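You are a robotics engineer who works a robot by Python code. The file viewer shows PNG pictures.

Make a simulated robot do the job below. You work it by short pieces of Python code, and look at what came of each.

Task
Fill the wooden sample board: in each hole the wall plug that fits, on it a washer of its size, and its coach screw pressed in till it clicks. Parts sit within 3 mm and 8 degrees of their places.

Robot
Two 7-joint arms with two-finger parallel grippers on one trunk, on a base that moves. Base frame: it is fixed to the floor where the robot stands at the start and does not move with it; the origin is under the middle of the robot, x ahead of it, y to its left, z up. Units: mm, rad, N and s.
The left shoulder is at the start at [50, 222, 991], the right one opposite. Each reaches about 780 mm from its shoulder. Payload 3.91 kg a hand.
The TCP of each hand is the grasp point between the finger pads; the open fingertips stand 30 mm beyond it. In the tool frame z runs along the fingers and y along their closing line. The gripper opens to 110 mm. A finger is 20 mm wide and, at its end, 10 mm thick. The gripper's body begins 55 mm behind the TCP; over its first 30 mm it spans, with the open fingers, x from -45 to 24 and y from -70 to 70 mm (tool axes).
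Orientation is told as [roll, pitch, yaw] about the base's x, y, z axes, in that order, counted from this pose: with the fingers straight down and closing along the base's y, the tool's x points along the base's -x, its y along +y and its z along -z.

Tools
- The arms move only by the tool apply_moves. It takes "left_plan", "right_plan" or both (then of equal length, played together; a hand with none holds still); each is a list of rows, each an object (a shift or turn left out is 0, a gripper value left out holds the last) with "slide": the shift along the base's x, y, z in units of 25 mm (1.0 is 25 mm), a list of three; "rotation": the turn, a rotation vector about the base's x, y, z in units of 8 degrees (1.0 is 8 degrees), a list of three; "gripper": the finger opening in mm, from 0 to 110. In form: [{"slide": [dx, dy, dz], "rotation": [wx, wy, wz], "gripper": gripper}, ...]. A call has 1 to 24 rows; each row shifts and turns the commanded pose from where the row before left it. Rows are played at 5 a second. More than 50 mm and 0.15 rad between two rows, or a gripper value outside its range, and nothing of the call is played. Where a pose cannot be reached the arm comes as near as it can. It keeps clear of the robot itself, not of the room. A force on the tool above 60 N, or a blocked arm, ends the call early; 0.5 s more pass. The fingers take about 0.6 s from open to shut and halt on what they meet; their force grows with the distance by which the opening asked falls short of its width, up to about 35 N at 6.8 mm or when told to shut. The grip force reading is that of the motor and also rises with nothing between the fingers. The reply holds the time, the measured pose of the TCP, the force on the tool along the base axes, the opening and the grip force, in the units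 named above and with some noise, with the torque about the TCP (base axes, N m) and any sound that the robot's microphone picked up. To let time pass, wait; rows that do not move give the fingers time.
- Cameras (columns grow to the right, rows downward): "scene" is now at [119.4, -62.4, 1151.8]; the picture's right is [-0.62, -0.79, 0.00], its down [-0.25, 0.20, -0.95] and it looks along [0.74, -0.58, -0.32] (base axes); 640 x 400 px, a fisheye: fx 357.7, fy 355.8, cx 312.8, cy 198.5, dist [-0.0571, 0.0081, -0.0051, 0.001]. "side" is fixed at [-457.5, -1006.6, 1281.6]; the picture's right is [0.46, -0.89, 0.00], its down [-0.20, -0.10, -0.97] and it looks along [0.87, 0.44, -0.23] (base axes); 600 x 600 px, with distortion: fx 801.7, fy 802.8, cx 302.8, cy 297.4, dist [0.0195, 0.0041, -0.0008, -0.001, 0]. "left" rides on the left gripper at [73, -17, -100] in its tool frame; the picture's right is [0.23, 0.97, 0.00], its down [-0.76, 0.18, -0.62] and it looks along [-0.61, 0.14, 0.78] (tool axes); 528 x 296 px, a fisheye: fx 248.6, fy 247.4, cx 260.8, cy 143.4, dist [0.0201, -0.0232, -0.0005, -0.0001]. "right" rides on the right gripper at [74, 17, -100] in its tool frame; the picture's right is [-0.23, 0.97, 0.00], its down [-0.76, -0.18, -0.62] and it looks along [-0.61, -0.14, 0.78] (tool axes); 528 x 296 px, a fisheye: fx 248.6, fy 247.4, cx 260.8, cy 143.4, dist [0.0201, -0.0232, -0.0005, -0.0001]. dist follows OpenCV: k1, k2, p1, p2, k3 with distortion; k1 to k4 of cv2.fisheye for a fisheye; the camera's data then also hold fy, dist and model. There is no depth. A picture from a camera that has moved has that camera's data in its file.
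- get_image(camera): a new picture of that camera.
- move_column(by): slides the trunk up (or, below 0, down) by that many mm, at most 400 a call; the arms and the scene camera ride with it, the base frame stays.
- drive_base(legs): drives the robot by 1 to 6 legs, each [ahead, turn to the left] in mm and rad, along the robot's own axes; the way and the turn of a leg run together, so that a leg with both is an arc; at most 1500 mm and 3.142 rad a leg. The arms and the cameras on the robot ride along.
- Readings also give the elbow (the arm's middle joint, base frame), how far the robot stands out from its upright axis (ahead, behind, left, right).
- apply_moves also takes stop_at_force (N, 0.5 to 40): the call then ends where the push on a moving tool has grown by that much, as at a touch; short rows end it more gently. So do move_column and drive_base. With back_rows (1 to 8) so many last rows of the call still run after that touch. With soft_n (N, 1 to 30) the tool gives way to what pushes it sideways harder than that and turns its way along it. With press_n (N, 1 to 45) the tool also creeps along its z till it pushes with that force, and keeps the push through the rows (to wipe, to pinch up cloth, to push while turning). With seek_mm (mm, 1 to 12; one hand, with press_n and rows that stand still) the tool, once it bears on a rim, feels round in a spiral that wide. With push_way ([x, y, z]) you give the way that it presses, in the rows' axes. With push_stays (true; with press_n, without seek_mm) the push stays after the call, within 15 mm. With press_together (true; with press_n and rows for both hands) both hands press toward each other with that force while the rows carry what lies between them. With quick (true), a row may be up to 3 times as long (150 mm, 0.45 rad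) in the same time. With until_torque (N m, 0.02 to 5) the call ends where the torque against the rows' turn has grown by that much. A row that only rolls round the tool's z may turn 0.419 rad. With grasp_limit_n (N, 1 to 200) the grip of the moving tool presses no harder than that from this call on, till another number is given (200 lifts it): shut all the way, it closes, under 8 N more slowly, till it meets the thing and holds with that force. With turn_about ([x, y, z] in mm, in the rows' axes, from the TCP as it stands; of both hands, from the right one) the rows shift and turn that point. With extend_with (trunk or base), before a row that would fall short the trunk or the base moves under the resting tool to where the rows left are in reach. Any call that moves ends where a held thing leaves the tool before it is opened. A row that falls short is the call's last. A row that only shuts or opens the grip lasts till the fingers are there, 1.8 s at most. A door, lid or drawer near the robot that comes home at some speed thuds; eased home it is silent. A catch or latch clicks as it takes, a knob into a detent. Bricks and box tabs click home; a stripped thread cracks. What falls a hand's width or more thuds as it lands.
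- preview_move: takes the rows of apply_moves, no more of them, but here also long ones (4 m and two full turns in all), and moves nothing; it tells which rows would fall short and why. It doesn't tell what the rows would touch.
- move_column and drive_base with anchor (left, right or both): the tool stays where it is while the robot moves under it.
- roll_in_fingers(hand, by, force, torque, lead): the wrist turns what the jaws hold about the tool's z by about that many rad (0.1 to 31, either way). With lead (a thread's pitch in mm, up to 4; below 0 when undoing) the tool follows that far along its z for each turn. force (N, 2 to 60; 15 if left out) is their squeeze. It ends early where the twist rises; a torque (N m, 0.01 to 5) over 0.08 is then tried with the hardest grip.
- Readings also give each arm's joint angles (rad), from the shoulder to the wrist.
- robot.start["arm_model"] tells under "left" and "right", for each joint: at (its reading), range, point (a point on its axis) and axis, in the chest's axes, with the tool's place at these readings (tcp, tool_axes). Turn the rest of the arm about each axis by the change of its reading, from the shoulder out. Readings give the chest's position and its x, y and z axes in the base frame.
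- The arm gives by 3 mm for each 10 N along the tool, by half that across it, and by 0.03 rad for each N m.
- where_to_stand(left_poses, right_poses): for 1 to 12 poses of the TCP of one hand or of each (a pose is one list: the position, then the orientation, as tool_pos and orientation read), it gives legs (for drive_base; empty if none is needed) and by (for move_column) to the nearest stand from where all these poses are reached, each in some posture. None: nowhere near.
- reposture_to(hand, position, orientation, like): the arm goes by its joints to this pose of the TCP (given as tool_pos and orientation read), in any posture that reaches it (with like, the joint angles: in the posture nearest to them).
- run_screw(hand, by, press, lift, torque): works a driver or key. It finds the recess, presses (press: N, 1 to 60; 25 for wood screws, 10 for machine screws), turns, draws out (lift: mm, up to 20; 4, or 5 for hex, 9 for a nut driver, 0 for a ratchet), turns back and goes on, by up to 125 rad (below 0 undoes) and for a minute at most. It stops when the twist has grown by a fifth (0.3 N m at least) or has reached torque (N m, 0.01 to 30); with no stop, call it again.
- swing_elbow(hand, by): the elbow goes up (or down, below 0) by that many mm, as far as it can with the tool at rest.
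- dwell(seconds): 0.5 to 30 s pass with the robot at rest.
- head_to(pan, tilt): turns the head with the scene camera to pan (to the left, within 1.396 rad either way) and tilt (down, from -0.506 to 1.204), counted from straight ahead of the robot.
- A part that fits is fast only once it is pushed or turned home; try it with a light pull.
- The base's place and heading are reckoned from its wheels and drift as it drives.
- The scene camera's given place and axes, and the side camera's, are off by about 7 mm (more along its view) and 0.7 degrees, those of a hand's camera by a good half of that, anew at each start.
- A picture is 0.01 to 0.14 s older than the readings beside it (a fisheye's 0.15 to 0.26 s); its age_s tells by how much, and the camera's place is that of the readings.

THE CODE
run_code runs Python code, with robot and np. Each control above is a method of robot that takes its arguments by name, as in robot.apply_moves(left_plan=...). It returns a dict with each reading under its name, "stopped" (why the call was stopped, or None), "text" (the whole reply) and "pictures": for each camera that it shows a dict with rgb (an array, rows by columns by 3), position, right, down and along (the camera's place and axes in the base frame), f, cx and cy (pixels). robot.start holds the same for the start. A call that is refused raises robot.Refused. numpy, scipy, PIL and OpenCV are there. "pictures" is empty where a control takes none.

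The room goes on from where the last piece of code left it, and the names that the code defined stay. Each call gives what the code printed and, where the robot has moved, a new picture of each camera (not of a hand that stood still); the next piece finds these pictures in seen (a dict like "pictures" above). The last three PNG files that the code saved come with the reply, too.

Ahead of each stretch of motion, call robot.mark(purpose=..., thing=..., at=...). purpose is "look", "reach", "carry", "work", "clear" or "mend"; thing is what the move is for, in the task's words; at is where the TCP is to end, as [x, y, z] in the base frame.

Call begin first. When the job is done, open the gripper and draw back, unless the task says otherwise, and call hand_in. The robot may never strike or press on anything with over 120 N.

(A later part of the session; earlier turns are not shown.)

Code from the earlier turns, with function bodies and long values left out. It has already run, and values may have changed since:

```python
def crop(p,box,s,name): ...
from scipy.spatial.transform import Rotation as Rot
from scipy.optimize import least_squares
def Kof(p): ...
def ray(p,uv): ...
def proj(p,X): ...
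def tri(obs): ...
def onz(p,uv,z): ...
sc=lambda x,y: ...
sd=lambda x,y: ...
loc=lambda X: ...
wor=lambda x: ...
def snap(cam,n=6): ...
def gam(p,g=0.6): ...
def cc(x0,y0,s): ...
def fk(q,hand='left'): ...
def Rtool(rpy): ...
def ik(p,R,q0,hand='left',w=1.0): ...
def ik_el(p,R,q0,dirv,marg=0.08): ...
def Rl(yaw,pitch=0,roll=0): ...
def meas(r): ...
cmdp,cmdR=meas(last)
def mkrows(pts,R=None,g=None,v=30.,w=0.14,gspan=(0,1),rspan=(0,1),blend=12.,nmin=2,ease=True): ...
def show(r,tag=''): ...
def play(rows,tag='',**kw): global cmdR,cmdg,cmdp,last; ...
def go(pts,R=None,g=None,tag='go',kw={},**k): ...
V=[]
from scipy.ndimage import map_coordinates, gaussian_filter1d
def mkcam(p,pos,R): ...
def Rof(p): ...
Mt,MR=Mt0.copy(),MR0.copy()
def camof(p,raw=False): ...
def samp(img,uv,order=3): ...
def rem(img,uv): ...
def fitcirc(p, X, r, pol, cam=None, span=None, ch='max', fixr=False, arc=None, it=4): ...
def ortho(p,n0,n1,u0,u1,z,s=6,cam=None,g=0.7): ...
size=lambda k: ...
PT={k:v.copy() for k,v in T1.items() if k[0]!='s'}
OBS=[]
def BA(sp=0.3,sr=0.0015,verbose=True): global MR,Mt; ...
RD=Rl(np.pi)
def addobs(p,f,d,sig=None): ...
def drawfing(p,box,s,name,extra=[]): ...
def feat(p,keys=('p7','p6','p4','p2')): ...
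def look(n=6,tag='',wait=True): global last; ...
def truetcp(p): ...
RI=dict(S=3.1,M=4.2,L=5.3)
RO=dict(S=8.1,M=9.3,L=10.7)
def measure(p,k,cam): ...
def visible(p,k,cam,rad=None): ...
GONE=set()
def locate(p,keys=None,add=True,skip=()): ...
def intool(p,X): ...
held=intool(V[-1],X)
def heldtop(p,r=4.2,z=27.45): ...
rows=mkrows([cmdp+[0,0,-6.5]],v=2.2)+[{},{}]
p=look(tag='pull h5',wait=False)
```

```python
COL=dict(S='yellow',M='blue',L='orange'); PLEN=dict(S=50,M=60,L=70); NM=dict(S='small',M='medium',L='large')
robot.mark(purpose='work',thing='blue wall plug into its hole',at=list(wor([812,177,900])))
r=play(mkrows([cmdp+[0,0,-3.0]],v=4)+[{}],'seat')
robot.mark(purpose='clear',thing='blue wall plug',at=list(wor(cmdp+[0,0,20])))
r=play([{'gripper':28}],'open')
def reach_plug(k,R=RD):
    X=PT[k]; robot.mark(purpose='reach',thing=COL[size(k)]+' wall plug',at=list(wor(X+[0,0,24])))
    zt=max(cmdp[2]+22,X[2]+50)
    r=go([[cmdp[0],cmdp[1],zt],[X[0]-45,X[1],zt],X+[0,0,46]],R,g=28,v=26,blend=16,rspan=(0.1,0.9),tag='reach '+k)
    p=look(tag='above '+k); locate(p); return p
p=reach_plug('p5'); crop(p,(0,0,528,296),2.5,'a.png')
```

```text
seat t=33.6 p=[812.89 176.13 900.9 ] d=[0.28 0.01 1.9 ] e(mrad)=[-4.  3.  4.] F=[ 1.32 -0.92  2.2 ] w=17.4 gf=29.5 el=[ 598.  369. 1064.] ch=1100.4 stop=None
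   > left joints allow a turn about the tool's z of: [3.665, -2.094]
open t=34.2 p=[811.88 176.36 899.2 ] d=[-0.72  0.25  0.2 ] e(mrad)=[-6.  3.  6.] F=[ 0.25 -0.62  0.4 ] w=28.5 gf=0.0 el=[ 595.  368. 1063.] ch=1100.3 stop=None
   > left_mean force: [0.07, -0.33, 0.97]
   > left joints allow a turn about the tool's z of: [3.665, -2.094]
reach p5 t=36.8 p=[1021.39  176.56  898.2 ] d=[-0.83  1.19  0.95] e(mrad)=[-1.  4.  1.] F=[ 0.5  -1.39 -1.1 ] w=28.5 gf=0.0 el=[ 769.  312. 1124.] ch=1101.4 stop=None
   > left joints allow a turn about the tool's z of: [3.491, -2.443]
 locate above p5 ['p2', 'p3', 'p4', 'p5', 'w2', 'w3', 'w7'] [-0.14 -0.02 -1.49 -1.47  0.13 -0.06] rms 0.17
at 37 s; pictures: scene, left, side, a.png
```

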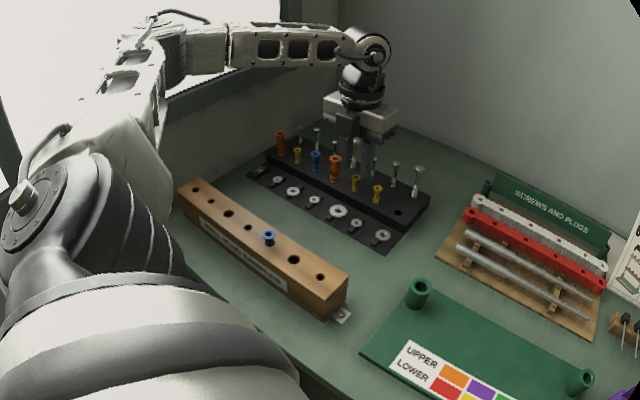

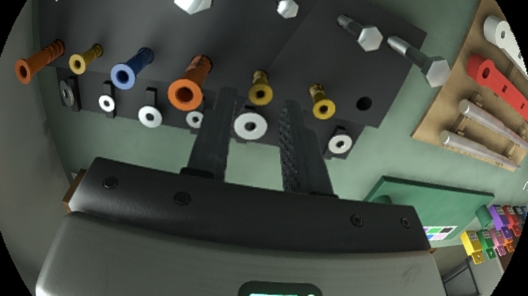

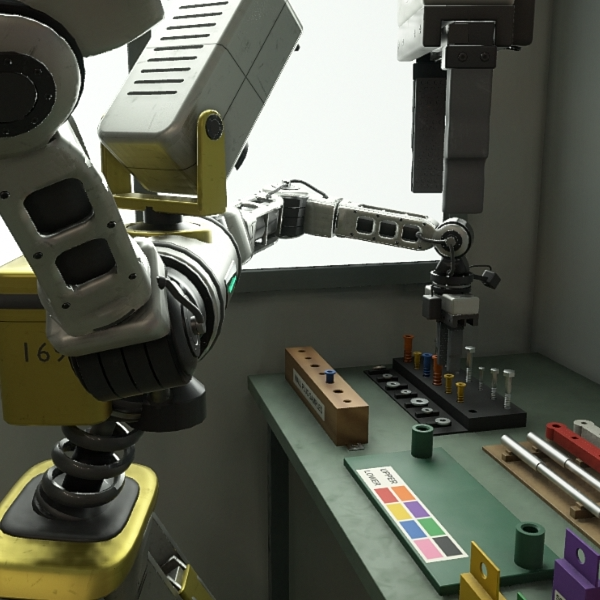

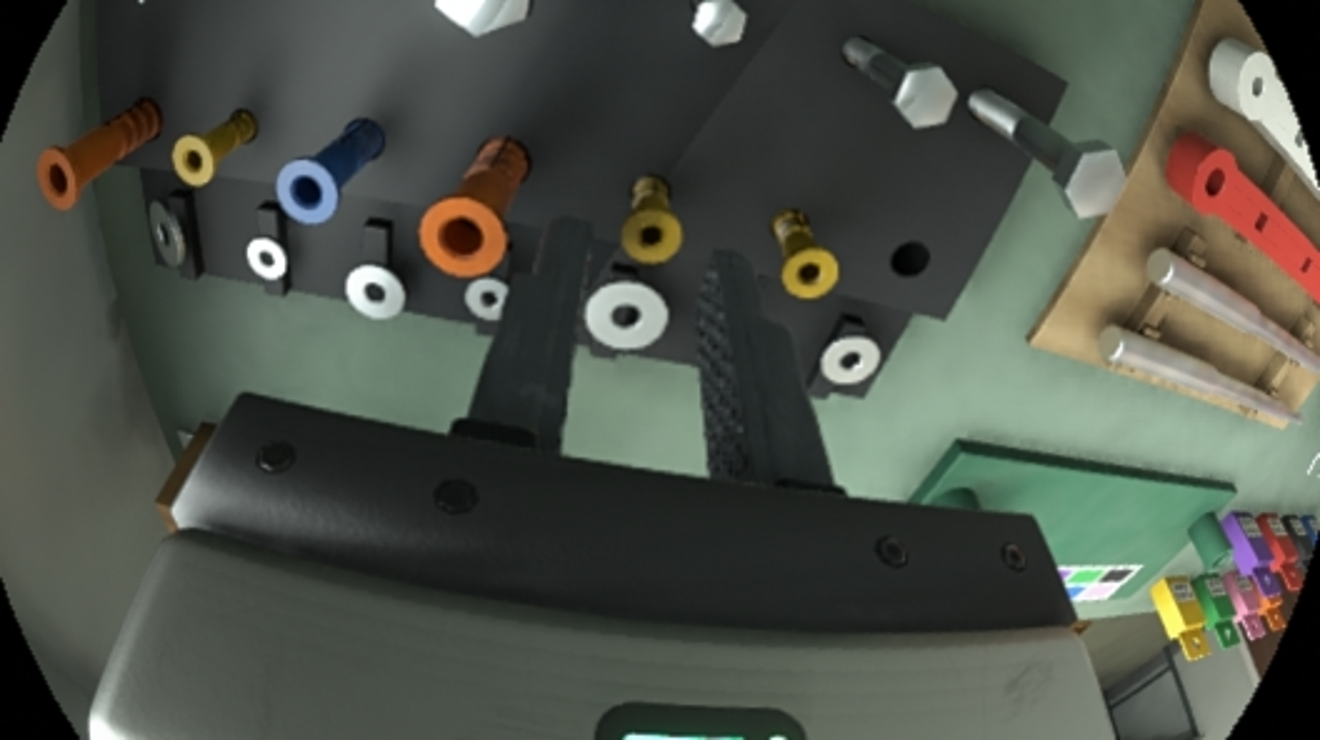

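```python
cam=mkcam(p,Mt,MR)
for uv,x in [((96,157),24),((413,206),24),((68,204),24),((430,249),24),((37,290),24),((446,292),24)]:
    d=ray(cam,uv); print(Mt+d*(x-Mt[0])/d[0])
def grab_plug(k,R=RD):
    global held
    tp,tR=truetcp(V[-1]); d=PT[k]+[0,0,24]-tp
    go([cmdp+[d[0],d[1],d[2]*0.5],cmdp+d],R@tR.T@cmdR,v=9,tag='down')
    r=play([{'gripper':0}],'grip',grasp_limit_n=20); GONE.add(k)
    p=look(tag='grip '+k,wait=False,n=4); locate(p,add=False)
    X=fitcirc(p,PT[k],RI[size(k)],1,span=2)[0]; held=intool(p,X); print('held',held,X-PT[k])
    assert abs(r['left_grip_width']-dict(S=15.5,M=17.5,L=20.5)[size(k)])<1.5
def carry_plug(k,hk):
    assert size(k)==size(hk)
    h=PT[hk]; L=PLEN[size(k)]+held[2]; robot.mark(purpose='carry',thing=COL[size(k)]+' wall plug',at=list(wor(h+[0,0,18+held[2]])))
    rows=mkrows([cmdp+[0,0,45],[975,cmdp[1]+0.2*(h[1]-cmdp[1]),h[2]+L+12],[860,h[1]+0.08*(cmdp[1]-h[1]),h[2]+L+20],h+[0,0,L+9]],v=26,blend=22)
    t=robot.preview_move(left_plan=rows)['text']; assert t.startswith('every'),t
    r=play(rows,'carry'); print(r['left_joint angles'])
    p=look(tag='over '+hk); locate(p,skip=[hk]); print('top',heldtop(p,RI[size(k)],held[2])); return p
GONE.add('h5')
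grab_plug('p5'); p=carry_plug('p5','h4'); crop(p,(100,10,430,150),4,'a.png')
Sa=snap('side');crop(gam(Sa),(280,300,400,420),6,'b.png')
```

```text
[ 24.   -53.53 -55.95]
[ 24.    53.11 -55.69]
[ 24.   -53.65 -73.7 ]
[ 24.    52.43 -74.36]
[ 24.   -52.28 -97.83]
[ 24.    53.06 -90.87]
down t=38.3 p=[1021.18  175.27  875.5 ] d=[-2.37  1.13  0.01] e(mrad)=[-3.  4.  3.] F=[0.55 0.31 0.2 ] w=28.5 gf=0.1 el=[ 774.  313. 1118.] ch=1101.4 stop=None
   > left joints allow a turn about the tool's z of: [3.491, -2.443]
grip t=39.6 p=[1021.25  175.2   875.5 ] d=[-2.3   1.06  0.01] e(mrad)=[-3.  4.  3.] F=[ 0.34  0.23 -0.1 ] w=14.8 gf=20.7 el=[ 774.  313. 1118.] ch=1101.4 stop=None
   > left_mean force: [0.01, 0.28, 0.07]
   > left joints allow a turn about the tool's z of: [3.491, -2.443]
 locate grip p5 ['p3', 'p4', 'p6', 'w2', 'w3', 'w4', 'w7'] [ 0.21  0.24  0.01 -1.53 -0.47  0.25] rms 0.21
held [ 1.18  0.16 24.26] [ 0.38 -0.14  0.  ]
carry t=42.5 p=[813.18 224.44 941.7 ] d=[0.47 1.63 1.31] e(mrad)=[1. 5. 3.] F=[0.77 0.25 0.9 ] w=14.8 gf=20.9 el=[ 571.  368. 1063.] ch=1100.9 stop=None
   > left joints allow a turn about the tool's z of: [3.491, -2.269]
[1.939, 1.984, -1.71, 2.332, -1.541, 1.819, 0.621]
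 locate over h4 ['h6', 'h1', 'h2', 'h3', 'h7'] [-1.66 -1.26  0.12  0.3   0.34 -0.17] rms 0.11
top [ 1.15 -0.04 24.26]
at 43 s; pictures: scene, left, side, a.png, b.png
```

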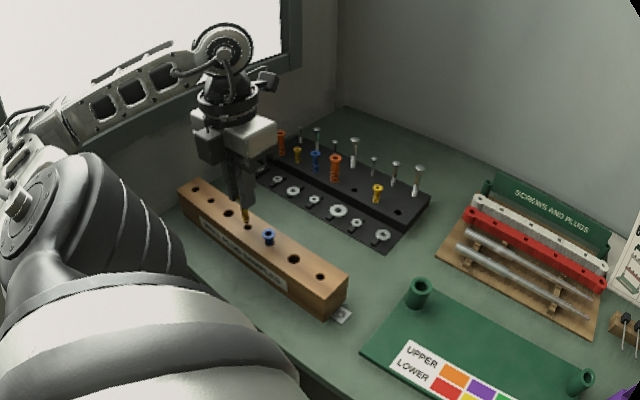

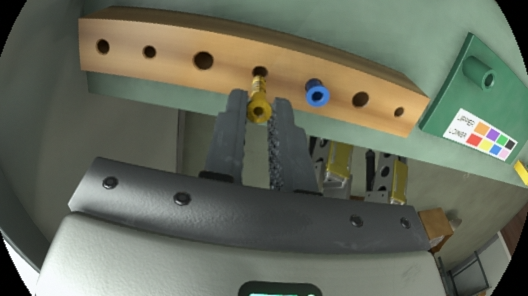

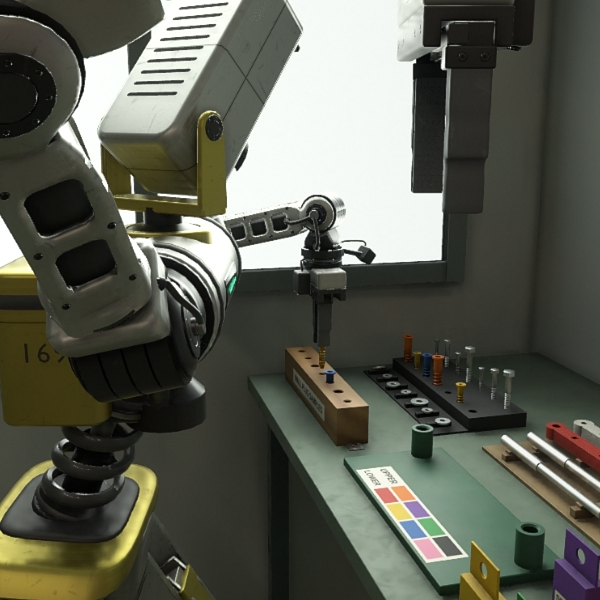

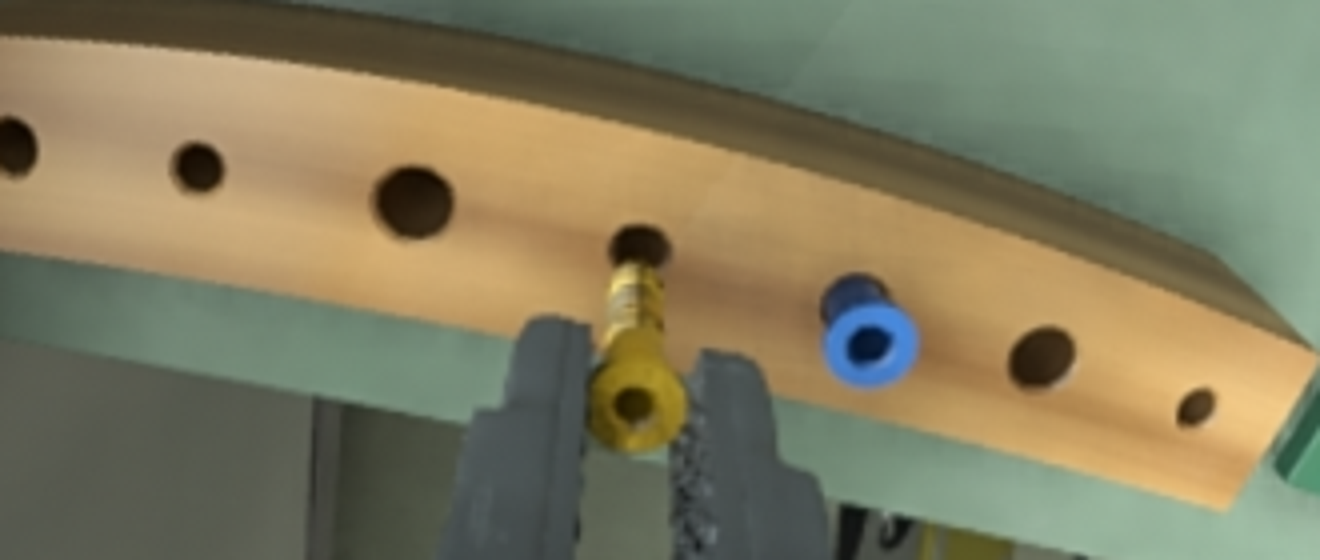

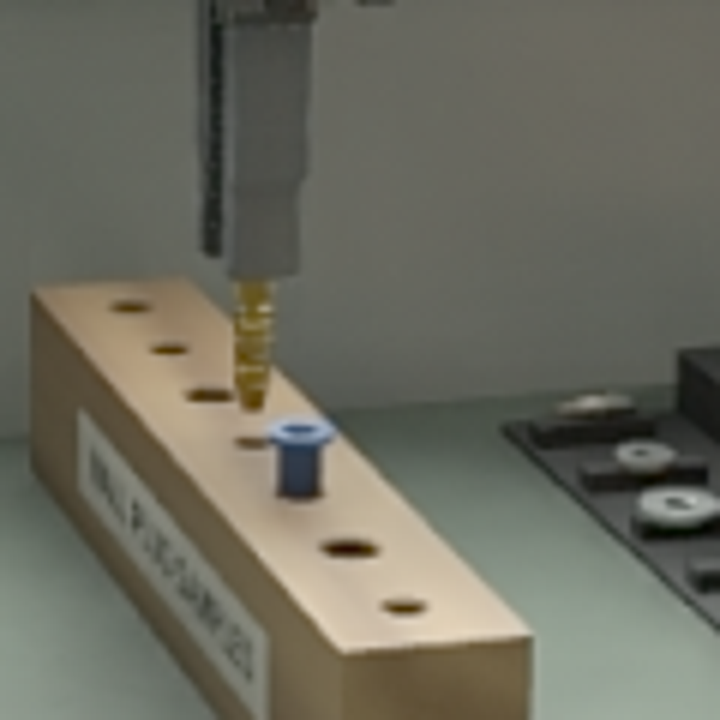

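```python
def insert_plug(k,hk):
    tp,tR=truetcp(V[-1]); d=PT[hk]+[0,0,18.3]-(tp+tR@held); print('shift',d)
    robot.mark(purpose='work',thing=COL[size(k)]+' wall plug into its hole',at=list(wor(tp+d)))
    r=go([cmdp+[d[0],d[1],-5],cmdp+[d[0],d[1],d[2]-5]],v=5,blend=2,kw=dict(stop_at_force=8),tag='insert')
    p=look(tag='in '+hk,n=4); locate(p,skip=[hk],add=False); tp,tR=truetcp(p); ht=heldtop(p,RI[size(k)],held[2]); top=tp+tR@ht
    print('top rel hole',top-PT[hk],ht)
    return abs(top[2]-PT[hk][2]-18.3)<1.2 and bool(r['stopped'])
def release(thing,g):
    robot.mark(purpose='clear',thing=thing,at=list(wor(cmdp+[0,0,20]))); return play([{'gripper':g}],'open')
ok=insert_plug('p5','h4')
if ok:
    release('yellow wall plug',28); GONE.add('h4')
    p=reach_plug('p2'); crop(gam(p,.7),(0,0,528,296),3,'a.png')
```

```text
shift [ -0.08  -0.5  -41.92]
insert t=46.0 p=[812.51 222.35 899.1 ] d=[-0.12  0.04  5.62] e(mrad)=[1. 6. 3.] F=[-0.44  0.26  1.3 ] w=14.8 gf=20.9 el=[ 567.  370. 1071.] ch=1101.4 stop=stopped in row 12 (left hand): the force on the tool changed by as much as was asked; the commanded pose now lies on the row's line, as far along as the tool got
   > left joints allow a turn about the tool's z of: [3.491, -2.269]
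   > stopped in row 12 (left hand): the force on the tool changed by as much as was asked; the commanded pose now lies on the row's line, as far along as the tool got
 locate in h4 ['h6', 'h1', 'h2', 'h3', 'h7'] [-0.84  0.28  1.01  1.25  0.09  0.22] rms 0.08
top rel hole [ 0.09  0.21 18.71] [ 1.21 -0.15 24.26]
open t=47.1 p=[812.2  222.76 899.1 ] d=[-0.3   0.41  0.  ] e(mrad)=[-1.  3.  3.] F=[-0.35 -0.09  0.2 ] w=28.1 gf=0.0 el=[ 561.  369. 1072.] ch=1101.4 stop=None
   > left_mean force: [-0.1, -0.56, -0.03]
   > left joints allow a turn about the tool's z of: [3.491, -2.269]
reach p2 t=50.0 p=[1022.54  314.76  898.9 ] d=[-0.37  1.73  1.69] e(mrad)=[1. 3. 1.] F=[ 0.09  1.   -0.2 ] w=28.1 gf=0.2 el=[ 738.  333. 1109.] ch=1104.0 stop=None
   > left joints allow a turn about the tool's z of: [3.142, -2.793]
 locate above p2 ['p1', 'p4', 'p6', 'w5', 'w6', 'w7'] [-2.33 -0.43 -0.82  1.4   0.47  0.99] rms 0.12
at 50 s; pictures: scene, left, side, a.png
```

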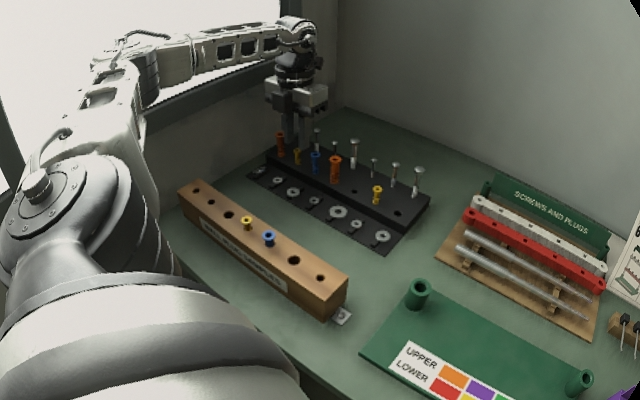

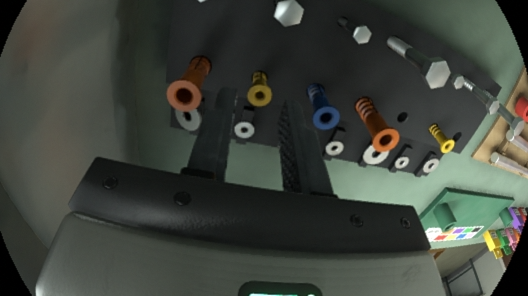

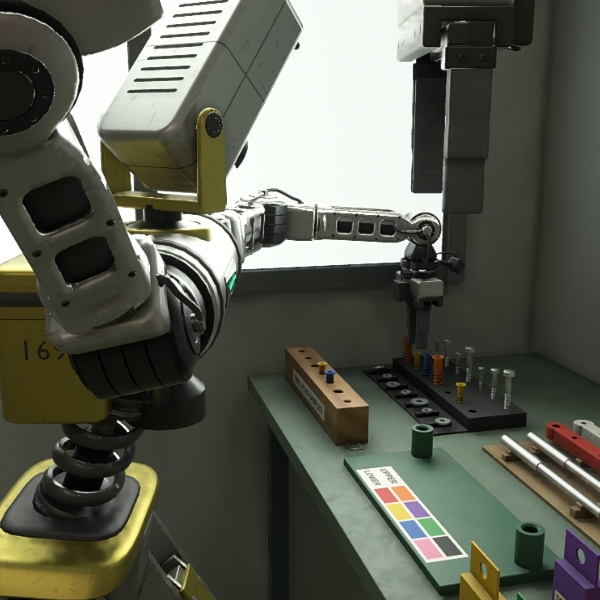

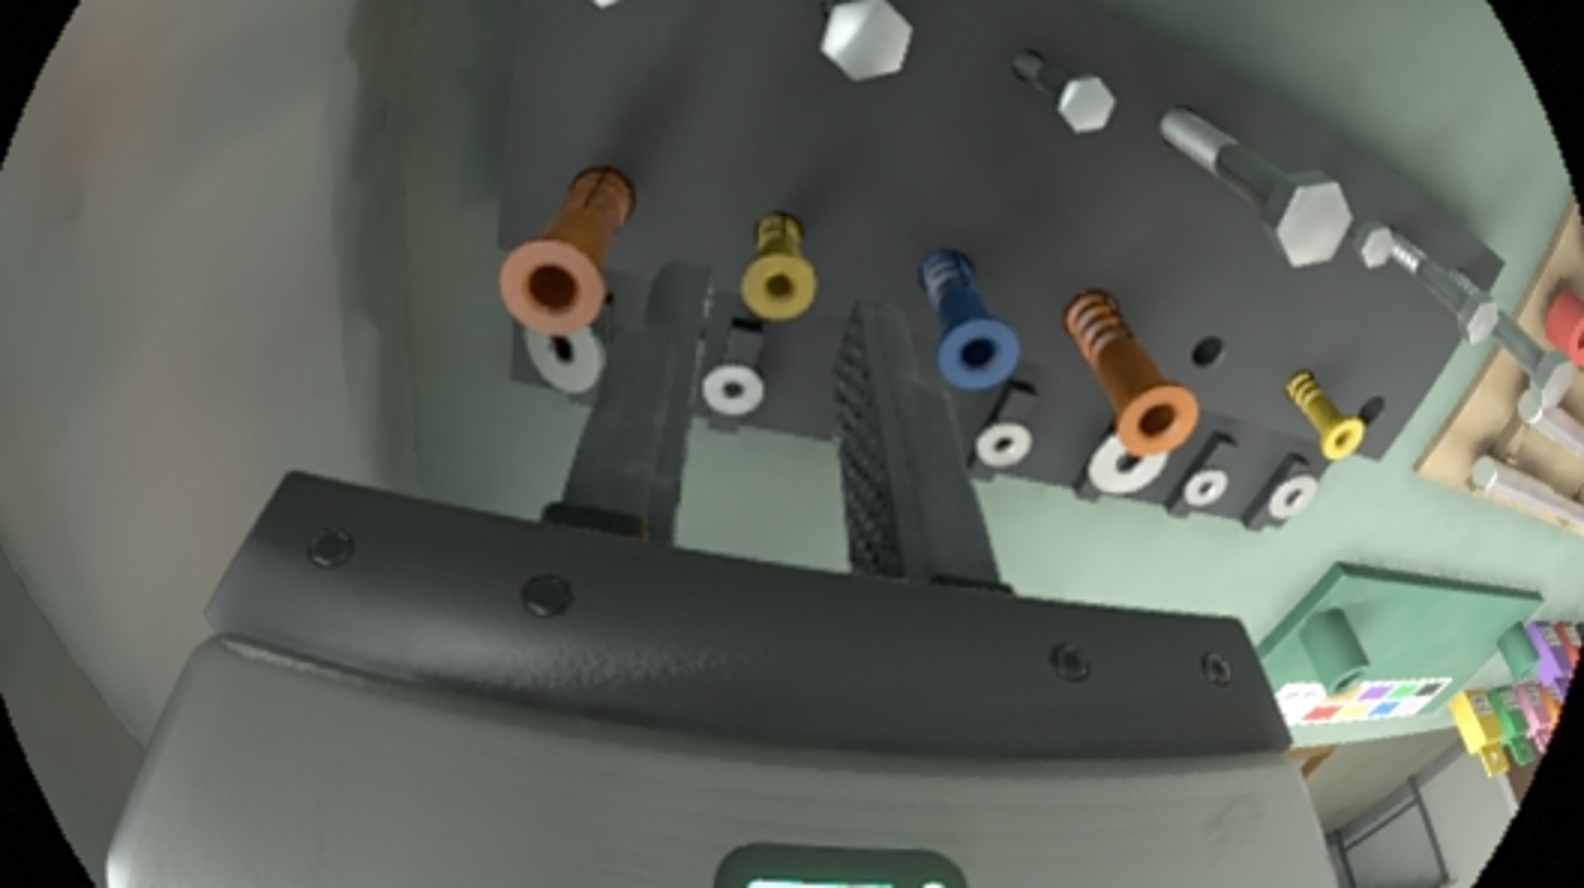

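```python
vp2=V[-1]
grab_plug('p2'); vg2=V[-1]; p=carry_plug('p2','h2'); vo2=p
ok=insert_plug('p2','h2')
if ok: release('yellow wall plug',28); GONE.add('h2')
crop(gam(vo2,.55),(0,0,528,296),3,'a.png');crop(gam(vg2,.5),(0,0,528,296),3,'b.png')
im=np.hstack([gam(V[2],.5)[120:296,0:90],gam(vp2,.5)[120:296,0:90],gam(V[0],.6)[70:246,438:528]]); crop(im,(0,0,270,176),5,'c.png')
```

```text
down t=51.5 p=[1024.84  311.49  876.3 ] d=[ 1.1  -1.01  0.36] e(mrad)=[3. 2. 4.] F=[ 0.74 -0.53  0.4 ] w=28.1 gf=0.1 el=[ 738.  332. 1103.] ch=1103.9 stop=None
   > left joints allow a turn about the tool's z of: [3.142, -2.793]
grip t=52.6 p=[1024.77  311.55  876.3 ] d=[ 1.03 -0.94  0.36] e(mrad)=[3. 2. 4.] F=[-0.58 -1.09  0.  ] w=14.9 gf=17.4 el=[ 738.  332. 1103.] ch=1103.9 stop=None
   > left_mean force: [-0.17, -0.08, -0.07]
   > left joints allow a turn about the tool's z of: [3.142, -2.793]
 locate grip p2 ['p1', 'p3', 'w4', 'w5', 'w7'] [-2.81  1.57 -1.39 -0.19  0.35  1.56] rms 0.21
held [ 1.12 -0.12 23.7 ] [0.13 0.22 0.  ]
carry t=55.5 p=[812.53 314.75 938.4 ] d=[-0.81  0.21 -1.45] e(mrad)=[-1.  3.  4.] F=[-0.87  0.38 -0.3 ] w=14.8 gf=20.6 el=[ 538.  367. 1079.] ch=1097.9 stop=None
   > left joints allow a turn about the tool's z of: [3.142, -2.618]
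[1.71, 2.1, -1.532, 2.087, -1.552, 1.744, 0.25]
 locate over h2 ['h6', 'h1', 'h3'] [-0.39 -0.53  1.27  1.02  0.08  0.9 ] rms 0.13
top [ 1.19 -0.3  23.7 ]
shift [ -0.21   0.04 -40.82]
insert t=58.9 p=[813.89 315.82 900.1 ] d=[0.75 1.23 6.07] e(mrad)=[-1.  1.  4.] F=[ 1.37 -0.42  0.8 ] w=14.8 gf=20.4 el=[ 528.  364. 1085.] ch=1098.2 stop=stopped in row 12 (left hand): the force on the tool changed by as much as was asked; the commanded pose now lies on the row's line, as far along as the tool got
   > left joints allow a turn about the tool's z of: [3.142, -2.793]
   > stopped in row 12 (left hand): the force on the tool changed by as much as was asked; the commanded pose now lies on the row's line, as far along as the tool got
 locate in h2 ['h6', 'h1', 'h3'] [-1.83 -1.23 -0.16  1.61  0.18  0.13] rms 0.08
top rel hole [-0.13  0.24 19.09] [ 1.2  -0.23 23.7 ]
open t=59.9 p=[813.89 315.68 900.1 ] d=[ 0.01 -0.14  0.  ] e(mrad)=[-1.  3.  4.] F=[ 0.46  0.66 -0.2 ] w=28.3 gf=0.1 el=[ 528.  364. 1085.] ch=1098.2 stop=None
   > left_mean force: [-0.22, -0.15, 0.15]
   > left joints allow a turn about the tool's z of: [3.142, -2.793]
at 60 s; pictures: scene, left, side, a.png, b.png, c.png
```

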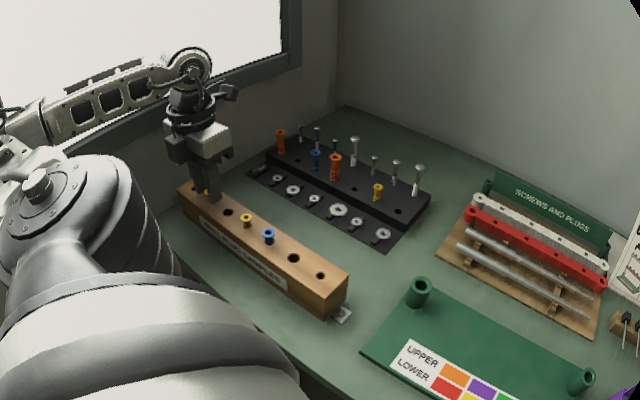

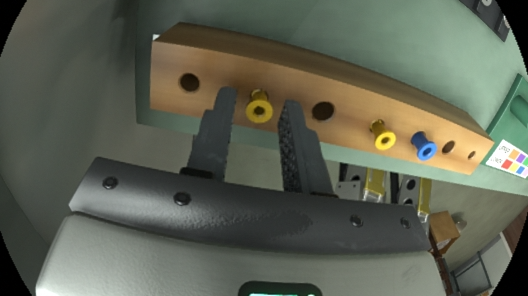

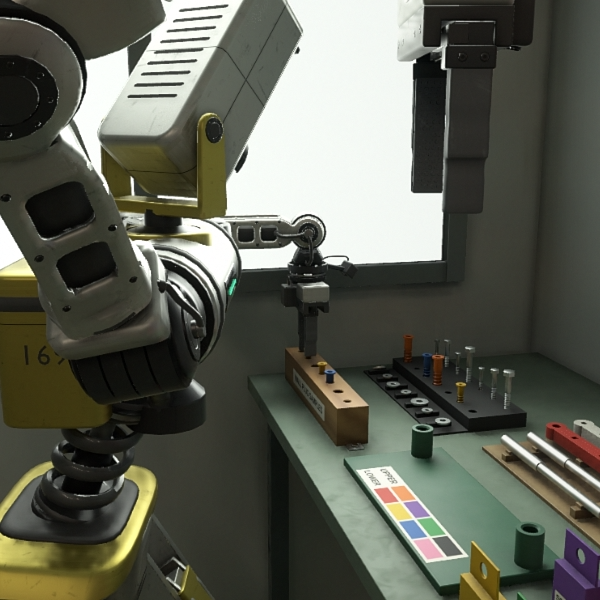

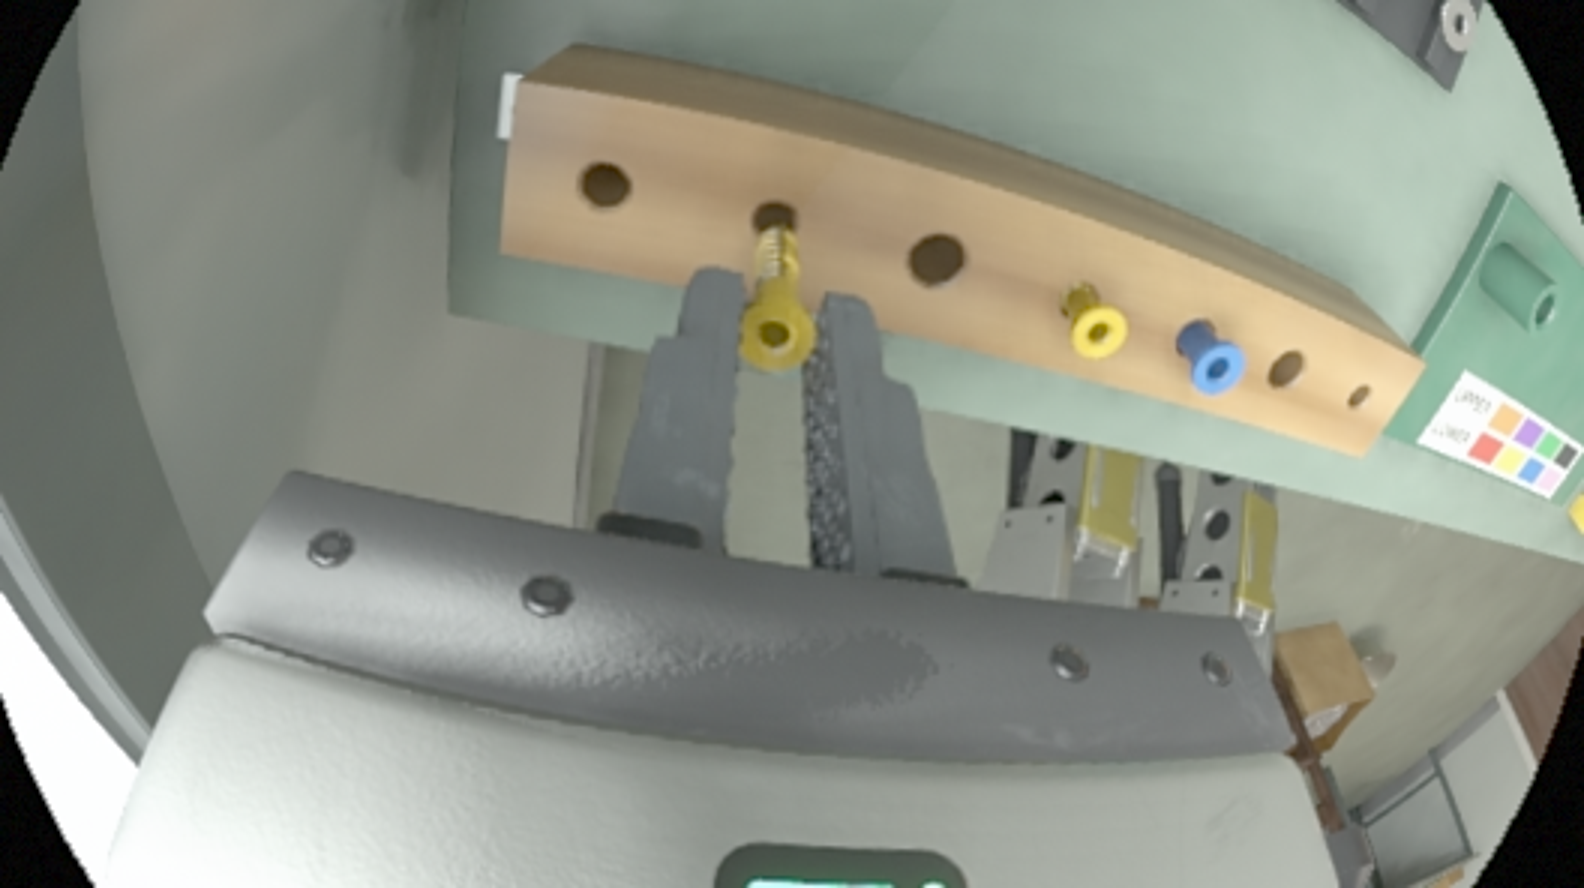

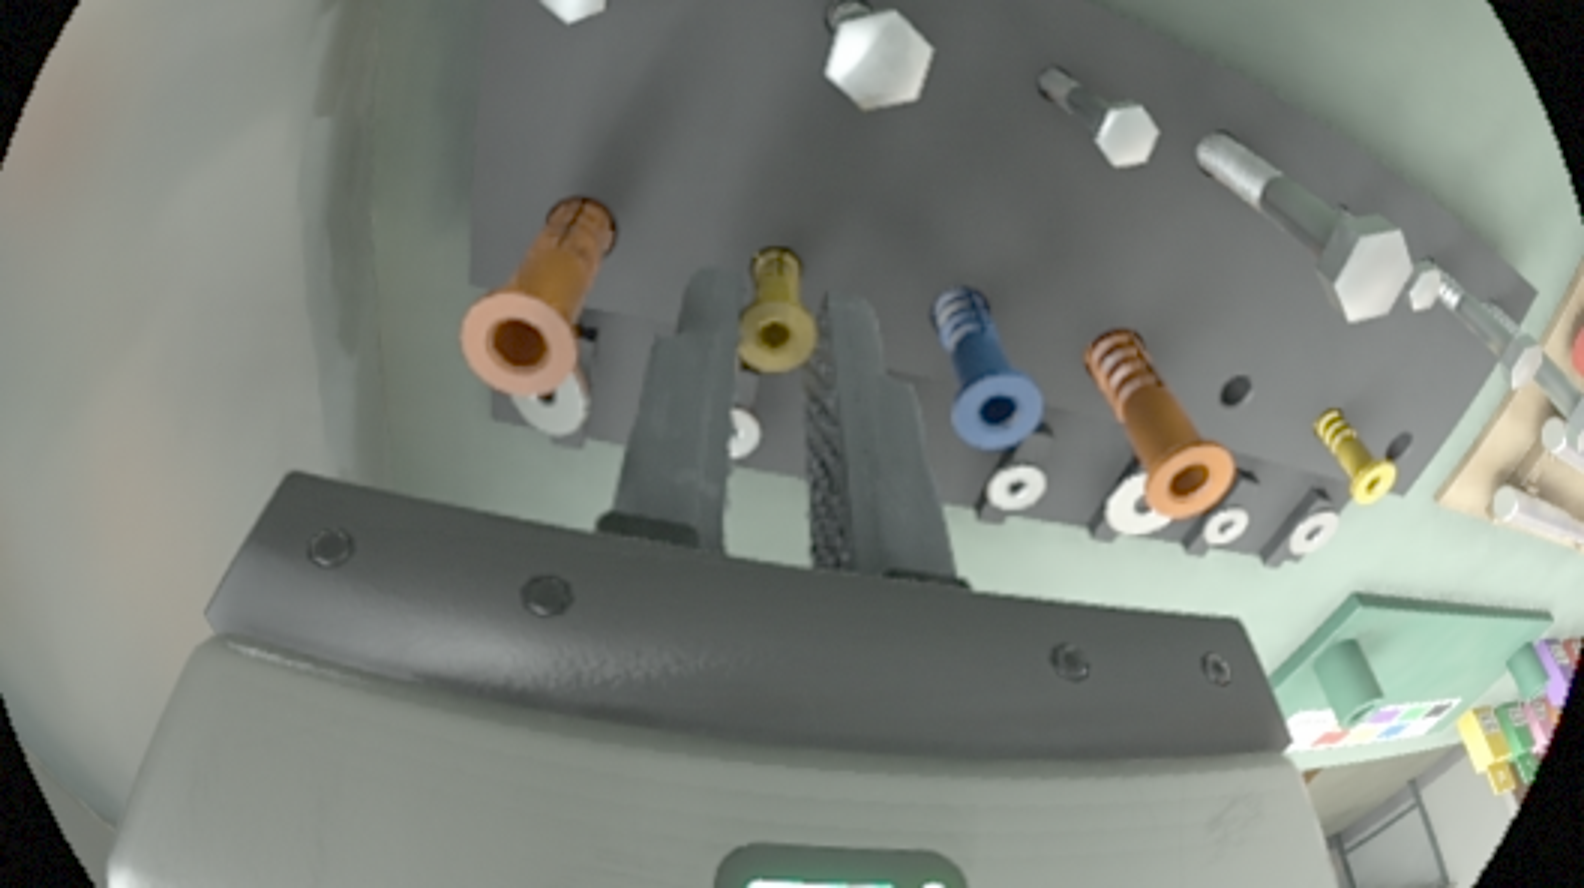

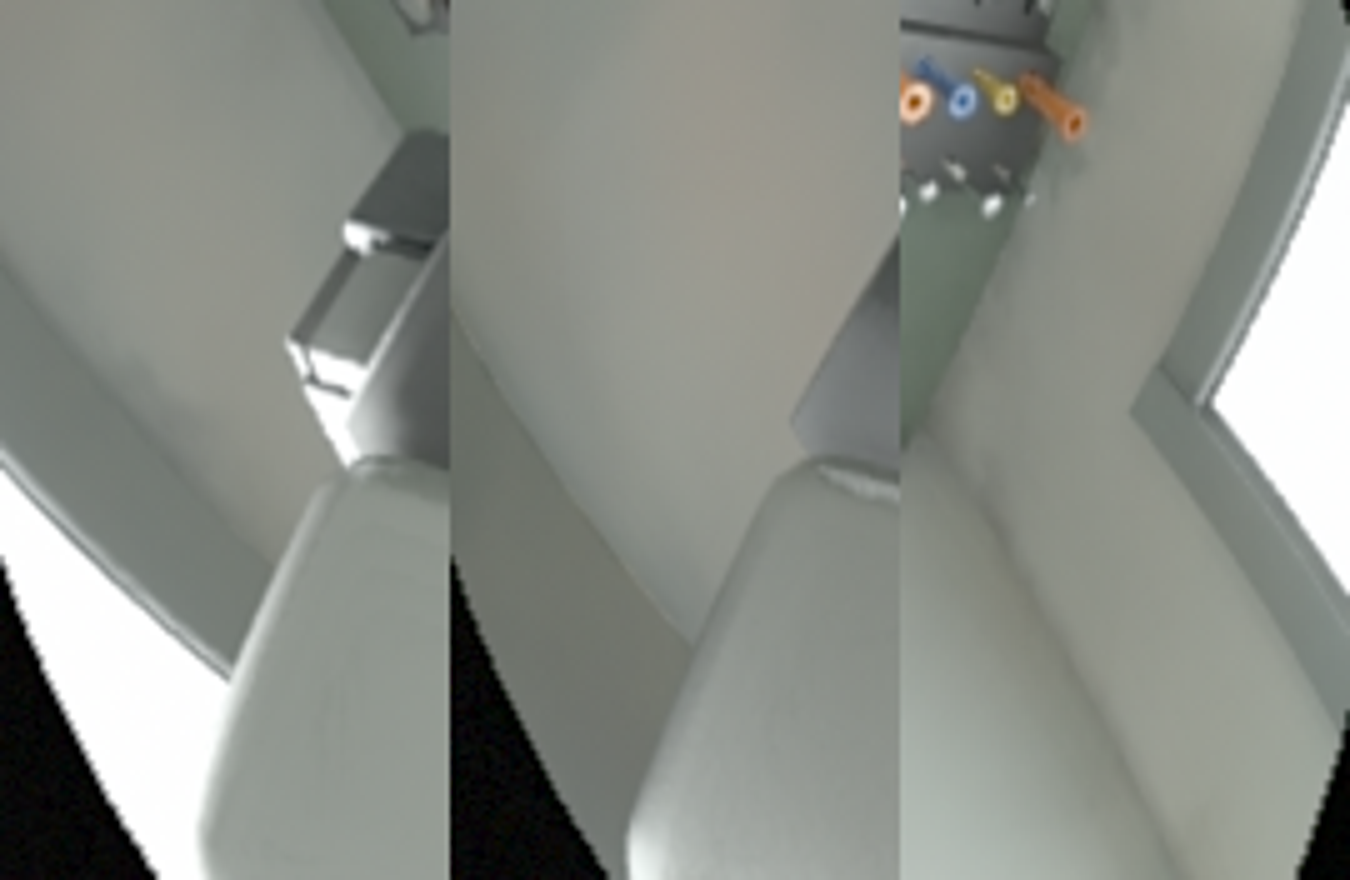

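```python
c=cc(0,0,3)
pts=[(vo2,c(79,100)),(vo2,c(110,330)),(vo2,c(205,575)),(vg2,c(105,822)),(vg2,c(50,765)),(vp2,cc(0,120,5)(568-450,490)),(vp2,cc(0,120,5)(688-450,640)),(vp2,cc(0,120,5)(470-450,340)),(V[2],cc(0,120,5)(270,560)),(V[2],cc(0,120,5)(60,330)),(V[0],cc(438,70,5)(1165-900,355)),(V[0],cc(438,70,5)(1290-900,60))]
def f(x):
    A=np.array([900,x[0],x[1]]); e=np.array([1,-0.0075,0]); out=[]
    for v,uv in pts:
        cam=camof(v); nrm=np.cross(A-cam['position'],e); out.append(ray(cam,uv)@nrm/np.linalg.norm(nrm)*248)
    return out
s=least_squares(f,[430,955]); print(s.x,s.fun)
vq=look(tag='released h2'); locate(vq)
for i in (2,4,5): PT[f'q{i}']=PT[f'h{i}']+[0,0,18.4]
for v in V:
    if v['tag'] in ('over h4','over h2','released h2'):
        for k in ('q2','q4','q5'):
            if (v['tag'],k) in [('over h4','q2'),('over h4','q4'),('over h2','q2')]: continue
            X,ok,sg=measure(v,k,camof(v)); print(v['tag'],k,X-PT[k],ok)
            if ok: OBS.append((v,k,proj(camof(v),X),sg))
import time;t0=time.time();BA(sp=1.2,sr=0.0015,verbose=False);print(time.time()-t0)
for k in sorted(PT): print(k,PT[k])
```

```text
[435.22 956.27] [ 1.21 -1.27  0.84 -0.34  1.23 -0.64 -0.25 -0.73 -0.    0.78 -0.75 -0.57]
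 locate released h2 ['h6', 'h1'] [-2.02 -1.16 -0.37  0.66  0.19  0.71] rms 0.03
over h4 q5 [-0.16  0.2   0.  ] True
over h2 q4 [-0.32 -0.05  0.  ] True
over h2 q5 [0.12 0.24 0.  ] False
released h2 q2 [-0.36 -0.39  0.  ] True
released h2 q4 [-0.55 -0.01  0.  ] False
released h2 q5 [-0.23  0.21  0.  ] False
mount [  75.76  -17.01 -101.59] [-5.93 -4.7  -7.04] +- [0.34 0.27 0.46 1.   1.26 1.91] cost 43.230109009192184 217
1.0193490982055664
h1 [814.71 360.89 857.2 ]
h2 [814.43 315.14 857.19]
h3 [813.96 269.23 857.15]
h4 [813.56 223.32 857.19]
h5 [813.01 177.37 857.18]
h6 [812.66 131.26 857.17]
h7 [812.13  85.1  857.19]
p1 [1024.3   358.85  871.52]
p2 [1023.96  312.9   851.49]
p3 [1023.63  267.21  861.61]
p4 [1023.23  221.22  871.53]
p5 [1022.98  175.18  851.56]
p6 [1022.54  129.34  851.53]
p7 [1022.14   83.33  861.59]
q2 [813.84 314.54 875.25]
q4 [813.05 223.03 875.23]
q5 [812.65 177.4  875.15]
w2 [966.16 313.4  812.88]
w3 [958.98 266.44 812.73]
w4 [965.25 221.68 812.57]
w5 [968.89 171.41 812.76]
w6 [964.5  129.77 812.59]
w7 [968.9   79.92 812.51]
at 60 s; pictures: scene, side
```

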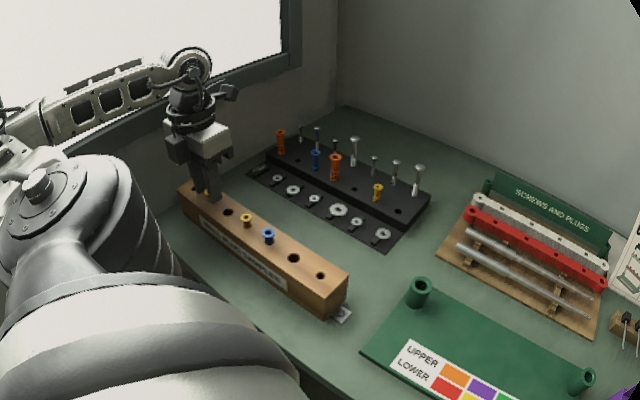

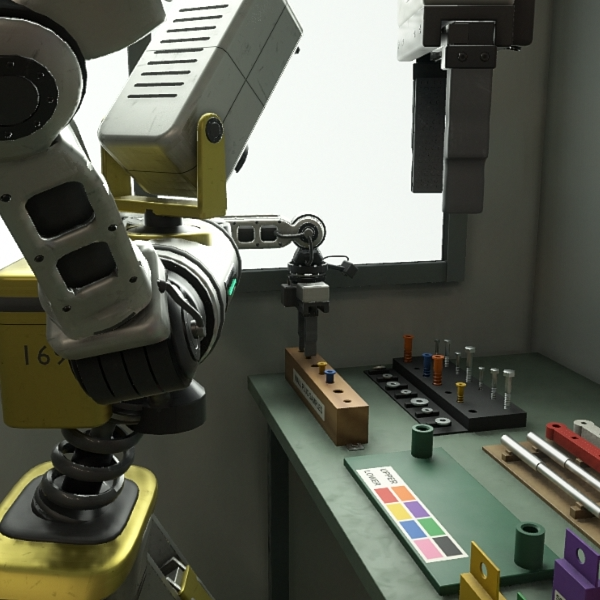

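```python
def fitcirc(p,X,r,pol,cam=None,span=None,ch='max',fixr=False,arc=None,it=4):
    # pol=+1 brighter outside, -1 darker outside, 0 any colour edge
    cam=cam or camof(p); X=np.array(X,float); im=p['img']
    g=im if pol==0 else (im.max(2) if ch=='max' else (im@np.array(ch,np.float32)))
    px=np.linalg.norm(X-cam['position'])/cam['f']
    th=np.linspace(0,2*np.pi,48,endpoint=False) if arc is None else np.radians(np.linspace(*arc,36)); e=np.c_[np.cos(th),np.sin(th),0*th]
    for i in range(it):
        sp=(span or max(1.6*px,1.2)) if i<2 else max(1.2*px,0.9)
        rr=np.linspace(max(r-sp,0.1),r+sp,41)
        v=rem(g,proj(cam,X+e[:,None]*rr[None,:,None])); d=gaussian_filter1d(v,2.5,axis=1,order=1,mode='nearest')
        d=np.linalg.norm(d,axis=2) if pol==0 else d*pol
        m=d.max(1); wgt=np.clip(d-0.5*m[:,None],0,None)+1e-9; re=(wgt*rr).sum(1)/wgt.sum(1)
        w=np.clip(m/max(np.median(m),1e-6),0,1); E=X[:2]+e[:,:2]*re[:,None]
        s=least_squares(lambda a:w*(np.linalg.norm(E-a[:2],axis=1)-(r if fixr else a[2])),[X[0],X[1],r],loss='cauchy',f_scale=0.25*px)
        X[:2]=s.x[:2]; r=r if fixr else s.x[2]
    return X,r,np.sqrt(np.mean(s.fun**2))/px,np.median(m)/(rr[1]-rr[0])*px
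measure0=measure
def measure(p,k,cam):
    if k[0]!='q': return measure0(p,k,cam)
    s=size('h'+k[1]); Xi,ri,e1,m1=fitcirc(p,PT[k],RI[s],1,cam=cam,span=2.2)
    Xo,ro,e,m=fitcirc(p,Xi,RO[s],0,cam=cam)
    return 0.5*Xi+0.5*Xo,abs(ri-RI[s])<1.1 and abs(ro-RO[s])<0.9 and np.linalg.norm(Xo-Xi)<1.2 and np.linalg.norm(Xo-PT[k])<4,0.35
def locate(p,keys=None,add=True,skip=()):
    cam0=camof(p,True); cam=cam0
    keys=keys or [k for k in PT if k[0] in 'hpwq' and k not in GONE and k not in skip and visible(p,k,cam0)]
    def mk(x):
        R=Rot.from_rotvec(x[3:]/1000).as_matrix()@p['tR']; return mkcam(p,p['tp']+x[:3]+R@Mt,R@MR)
    x=np.zeros(6);ob=[]
    for it in range(2):
        ob=[]
        for k in keys:
            X,ok,sg=measure(p,k,cam)
            if ok: ob.append((k,proj(cam,X),sg))
        if not ob: print('no features',keys); return x
        XX=np.array([PT[o[0]] for o in ob]);UV=np.array([o[1] for o in ob]);SG=np.array([o[2] for o in ob])*1.5
        s=least_squares(lambda x:np.r_[x[:3]/1.5,x[3:]/1.5,((proj(mk(x),XX)-UV)/SG[:,None]).ravel()],x,loss='soft_l1',f_scale=2); x=s.x; cam=mk(x)
    p['cam']=cam
    print(' locate',p['tag'],' '.join(o[0] for o in ob),x,'rms',np.sqrt(np.mean((proj(cam,XX)-UV)**2)).round(2))
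    if add:
        OBS[:]=[o for o in OBS if o[0] is not p]; OBS.extend([(p,*o) for o in ob])
    return x
def show(r,tag=''):
    p,R=meas(r); e=Rot.from_matrix(R@cmdR.T).as_rotvec()
    print(f"{tag} t={r['time']} p={p} d={p-cmdp} e={np.round(e*1000)} F={loc(r.get('left_mean force',r['left_force']))} w={r['left_grip_width']} gf={r['left_grip_force']} el={np.round(loc(r['left_elbow']))} ch={r['chest position'][2]}")
    for l in r['text'].split('\n'):
        if not l.startswith(('time','left_','right_','trunk','robot x','stands','chest','head','left joints')): print('   >',l[:200])
def do_plug(k,hk):
    reach_plug(k); grab_plug(k); carry_plug(k,hk); ok=insert_plug(k,hk)
    if ok: release(COL[size(k)]+' wall plug',28); GONE.add(hk); PT['q'+hk[1]]=PT[hk]+[0,0,18.1]
    return ok
print(do_plug('p3','h1'))
```

```text
reach p3 t=63.3 p=[1021.76  266.5   907.  ] d=[-1.88 -0.71 -0.61] e=[-3.  2.  1.] F=[ 0.52 -0.47  0.4 ] w=28.3 gf=0.0 el=[ 742.  333. 1103.] ch=1098.3
 locate above p3 p1 p3 p6 w5 w6 [-0.1  -0.03 -0.82  0.55 -0.17  0.98] rms 0.09
down t=65.0 p=[1025.12  268.59  887.7 ] d=[-0.64  0.77  0.76] e=[-5.  4.  4.] F=[ 0.39 -0.62 -0.3 ] w=28.3 gf=0.1 el=[ 745.  328. 1100.] ch=1098.3
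grip t=65.9 p=[1025.04  268.66  887.5 ] d=[-0.72  0.84  0.56] e=[-5.  4.  4.] F=[ 0.08 -0.18 -0.06] w=17.3 gf=20.0 el=[ 745.  328. 1100.] ch=1098.3
 locate grip p3 p1 w5 w7 [-0.37 -0.69 -1.45  0.42 -0.27  0.52] rms 0.14
held [-0.68 -0.09 24.44] [0.32 0.78 0.  ]
carry t=68.9 p=[813.09 360.53 949.4 ] d=[-1.61 -0.36 -1.24] e=[-5.  2.  4.] F=[-0.14 -0.01  0.4 ] w=17.3 gf=20.7 el=[ 528.  365. 1093.] ch=1098.7
[1.616, 2.112, -1.454, 1.934, -1.536, 1.724, 0.084]
 locate over h1 h6 h3 h7 q2 q4 [ 0.42  0.43 -0.65  0.29 -0.1   0.17] rms 0.15
top [-0.55 -0.08 24.44]
shift [  1.63   0.04 -48.91]
insert t=72.2 p=[815.47 361.08 900.4 ] d=[-0.86  0.14  3.68] e=[ 3. -0.  4.] F=[0.03 0.78 7.5 ] w=17.3 gf=19.8 el=[ 528.  364. 1097.] ch=1099.4
 locate in h1 h3 q2 [ 0.08 -0.29  0.27 -0.03 -0.01  0.03] rms 0.02
top rel hole [ 0.14  0.38 19.03] [-0.82 -0.43 24.44]
False
at 73 s; pictures: scene, left, side
```

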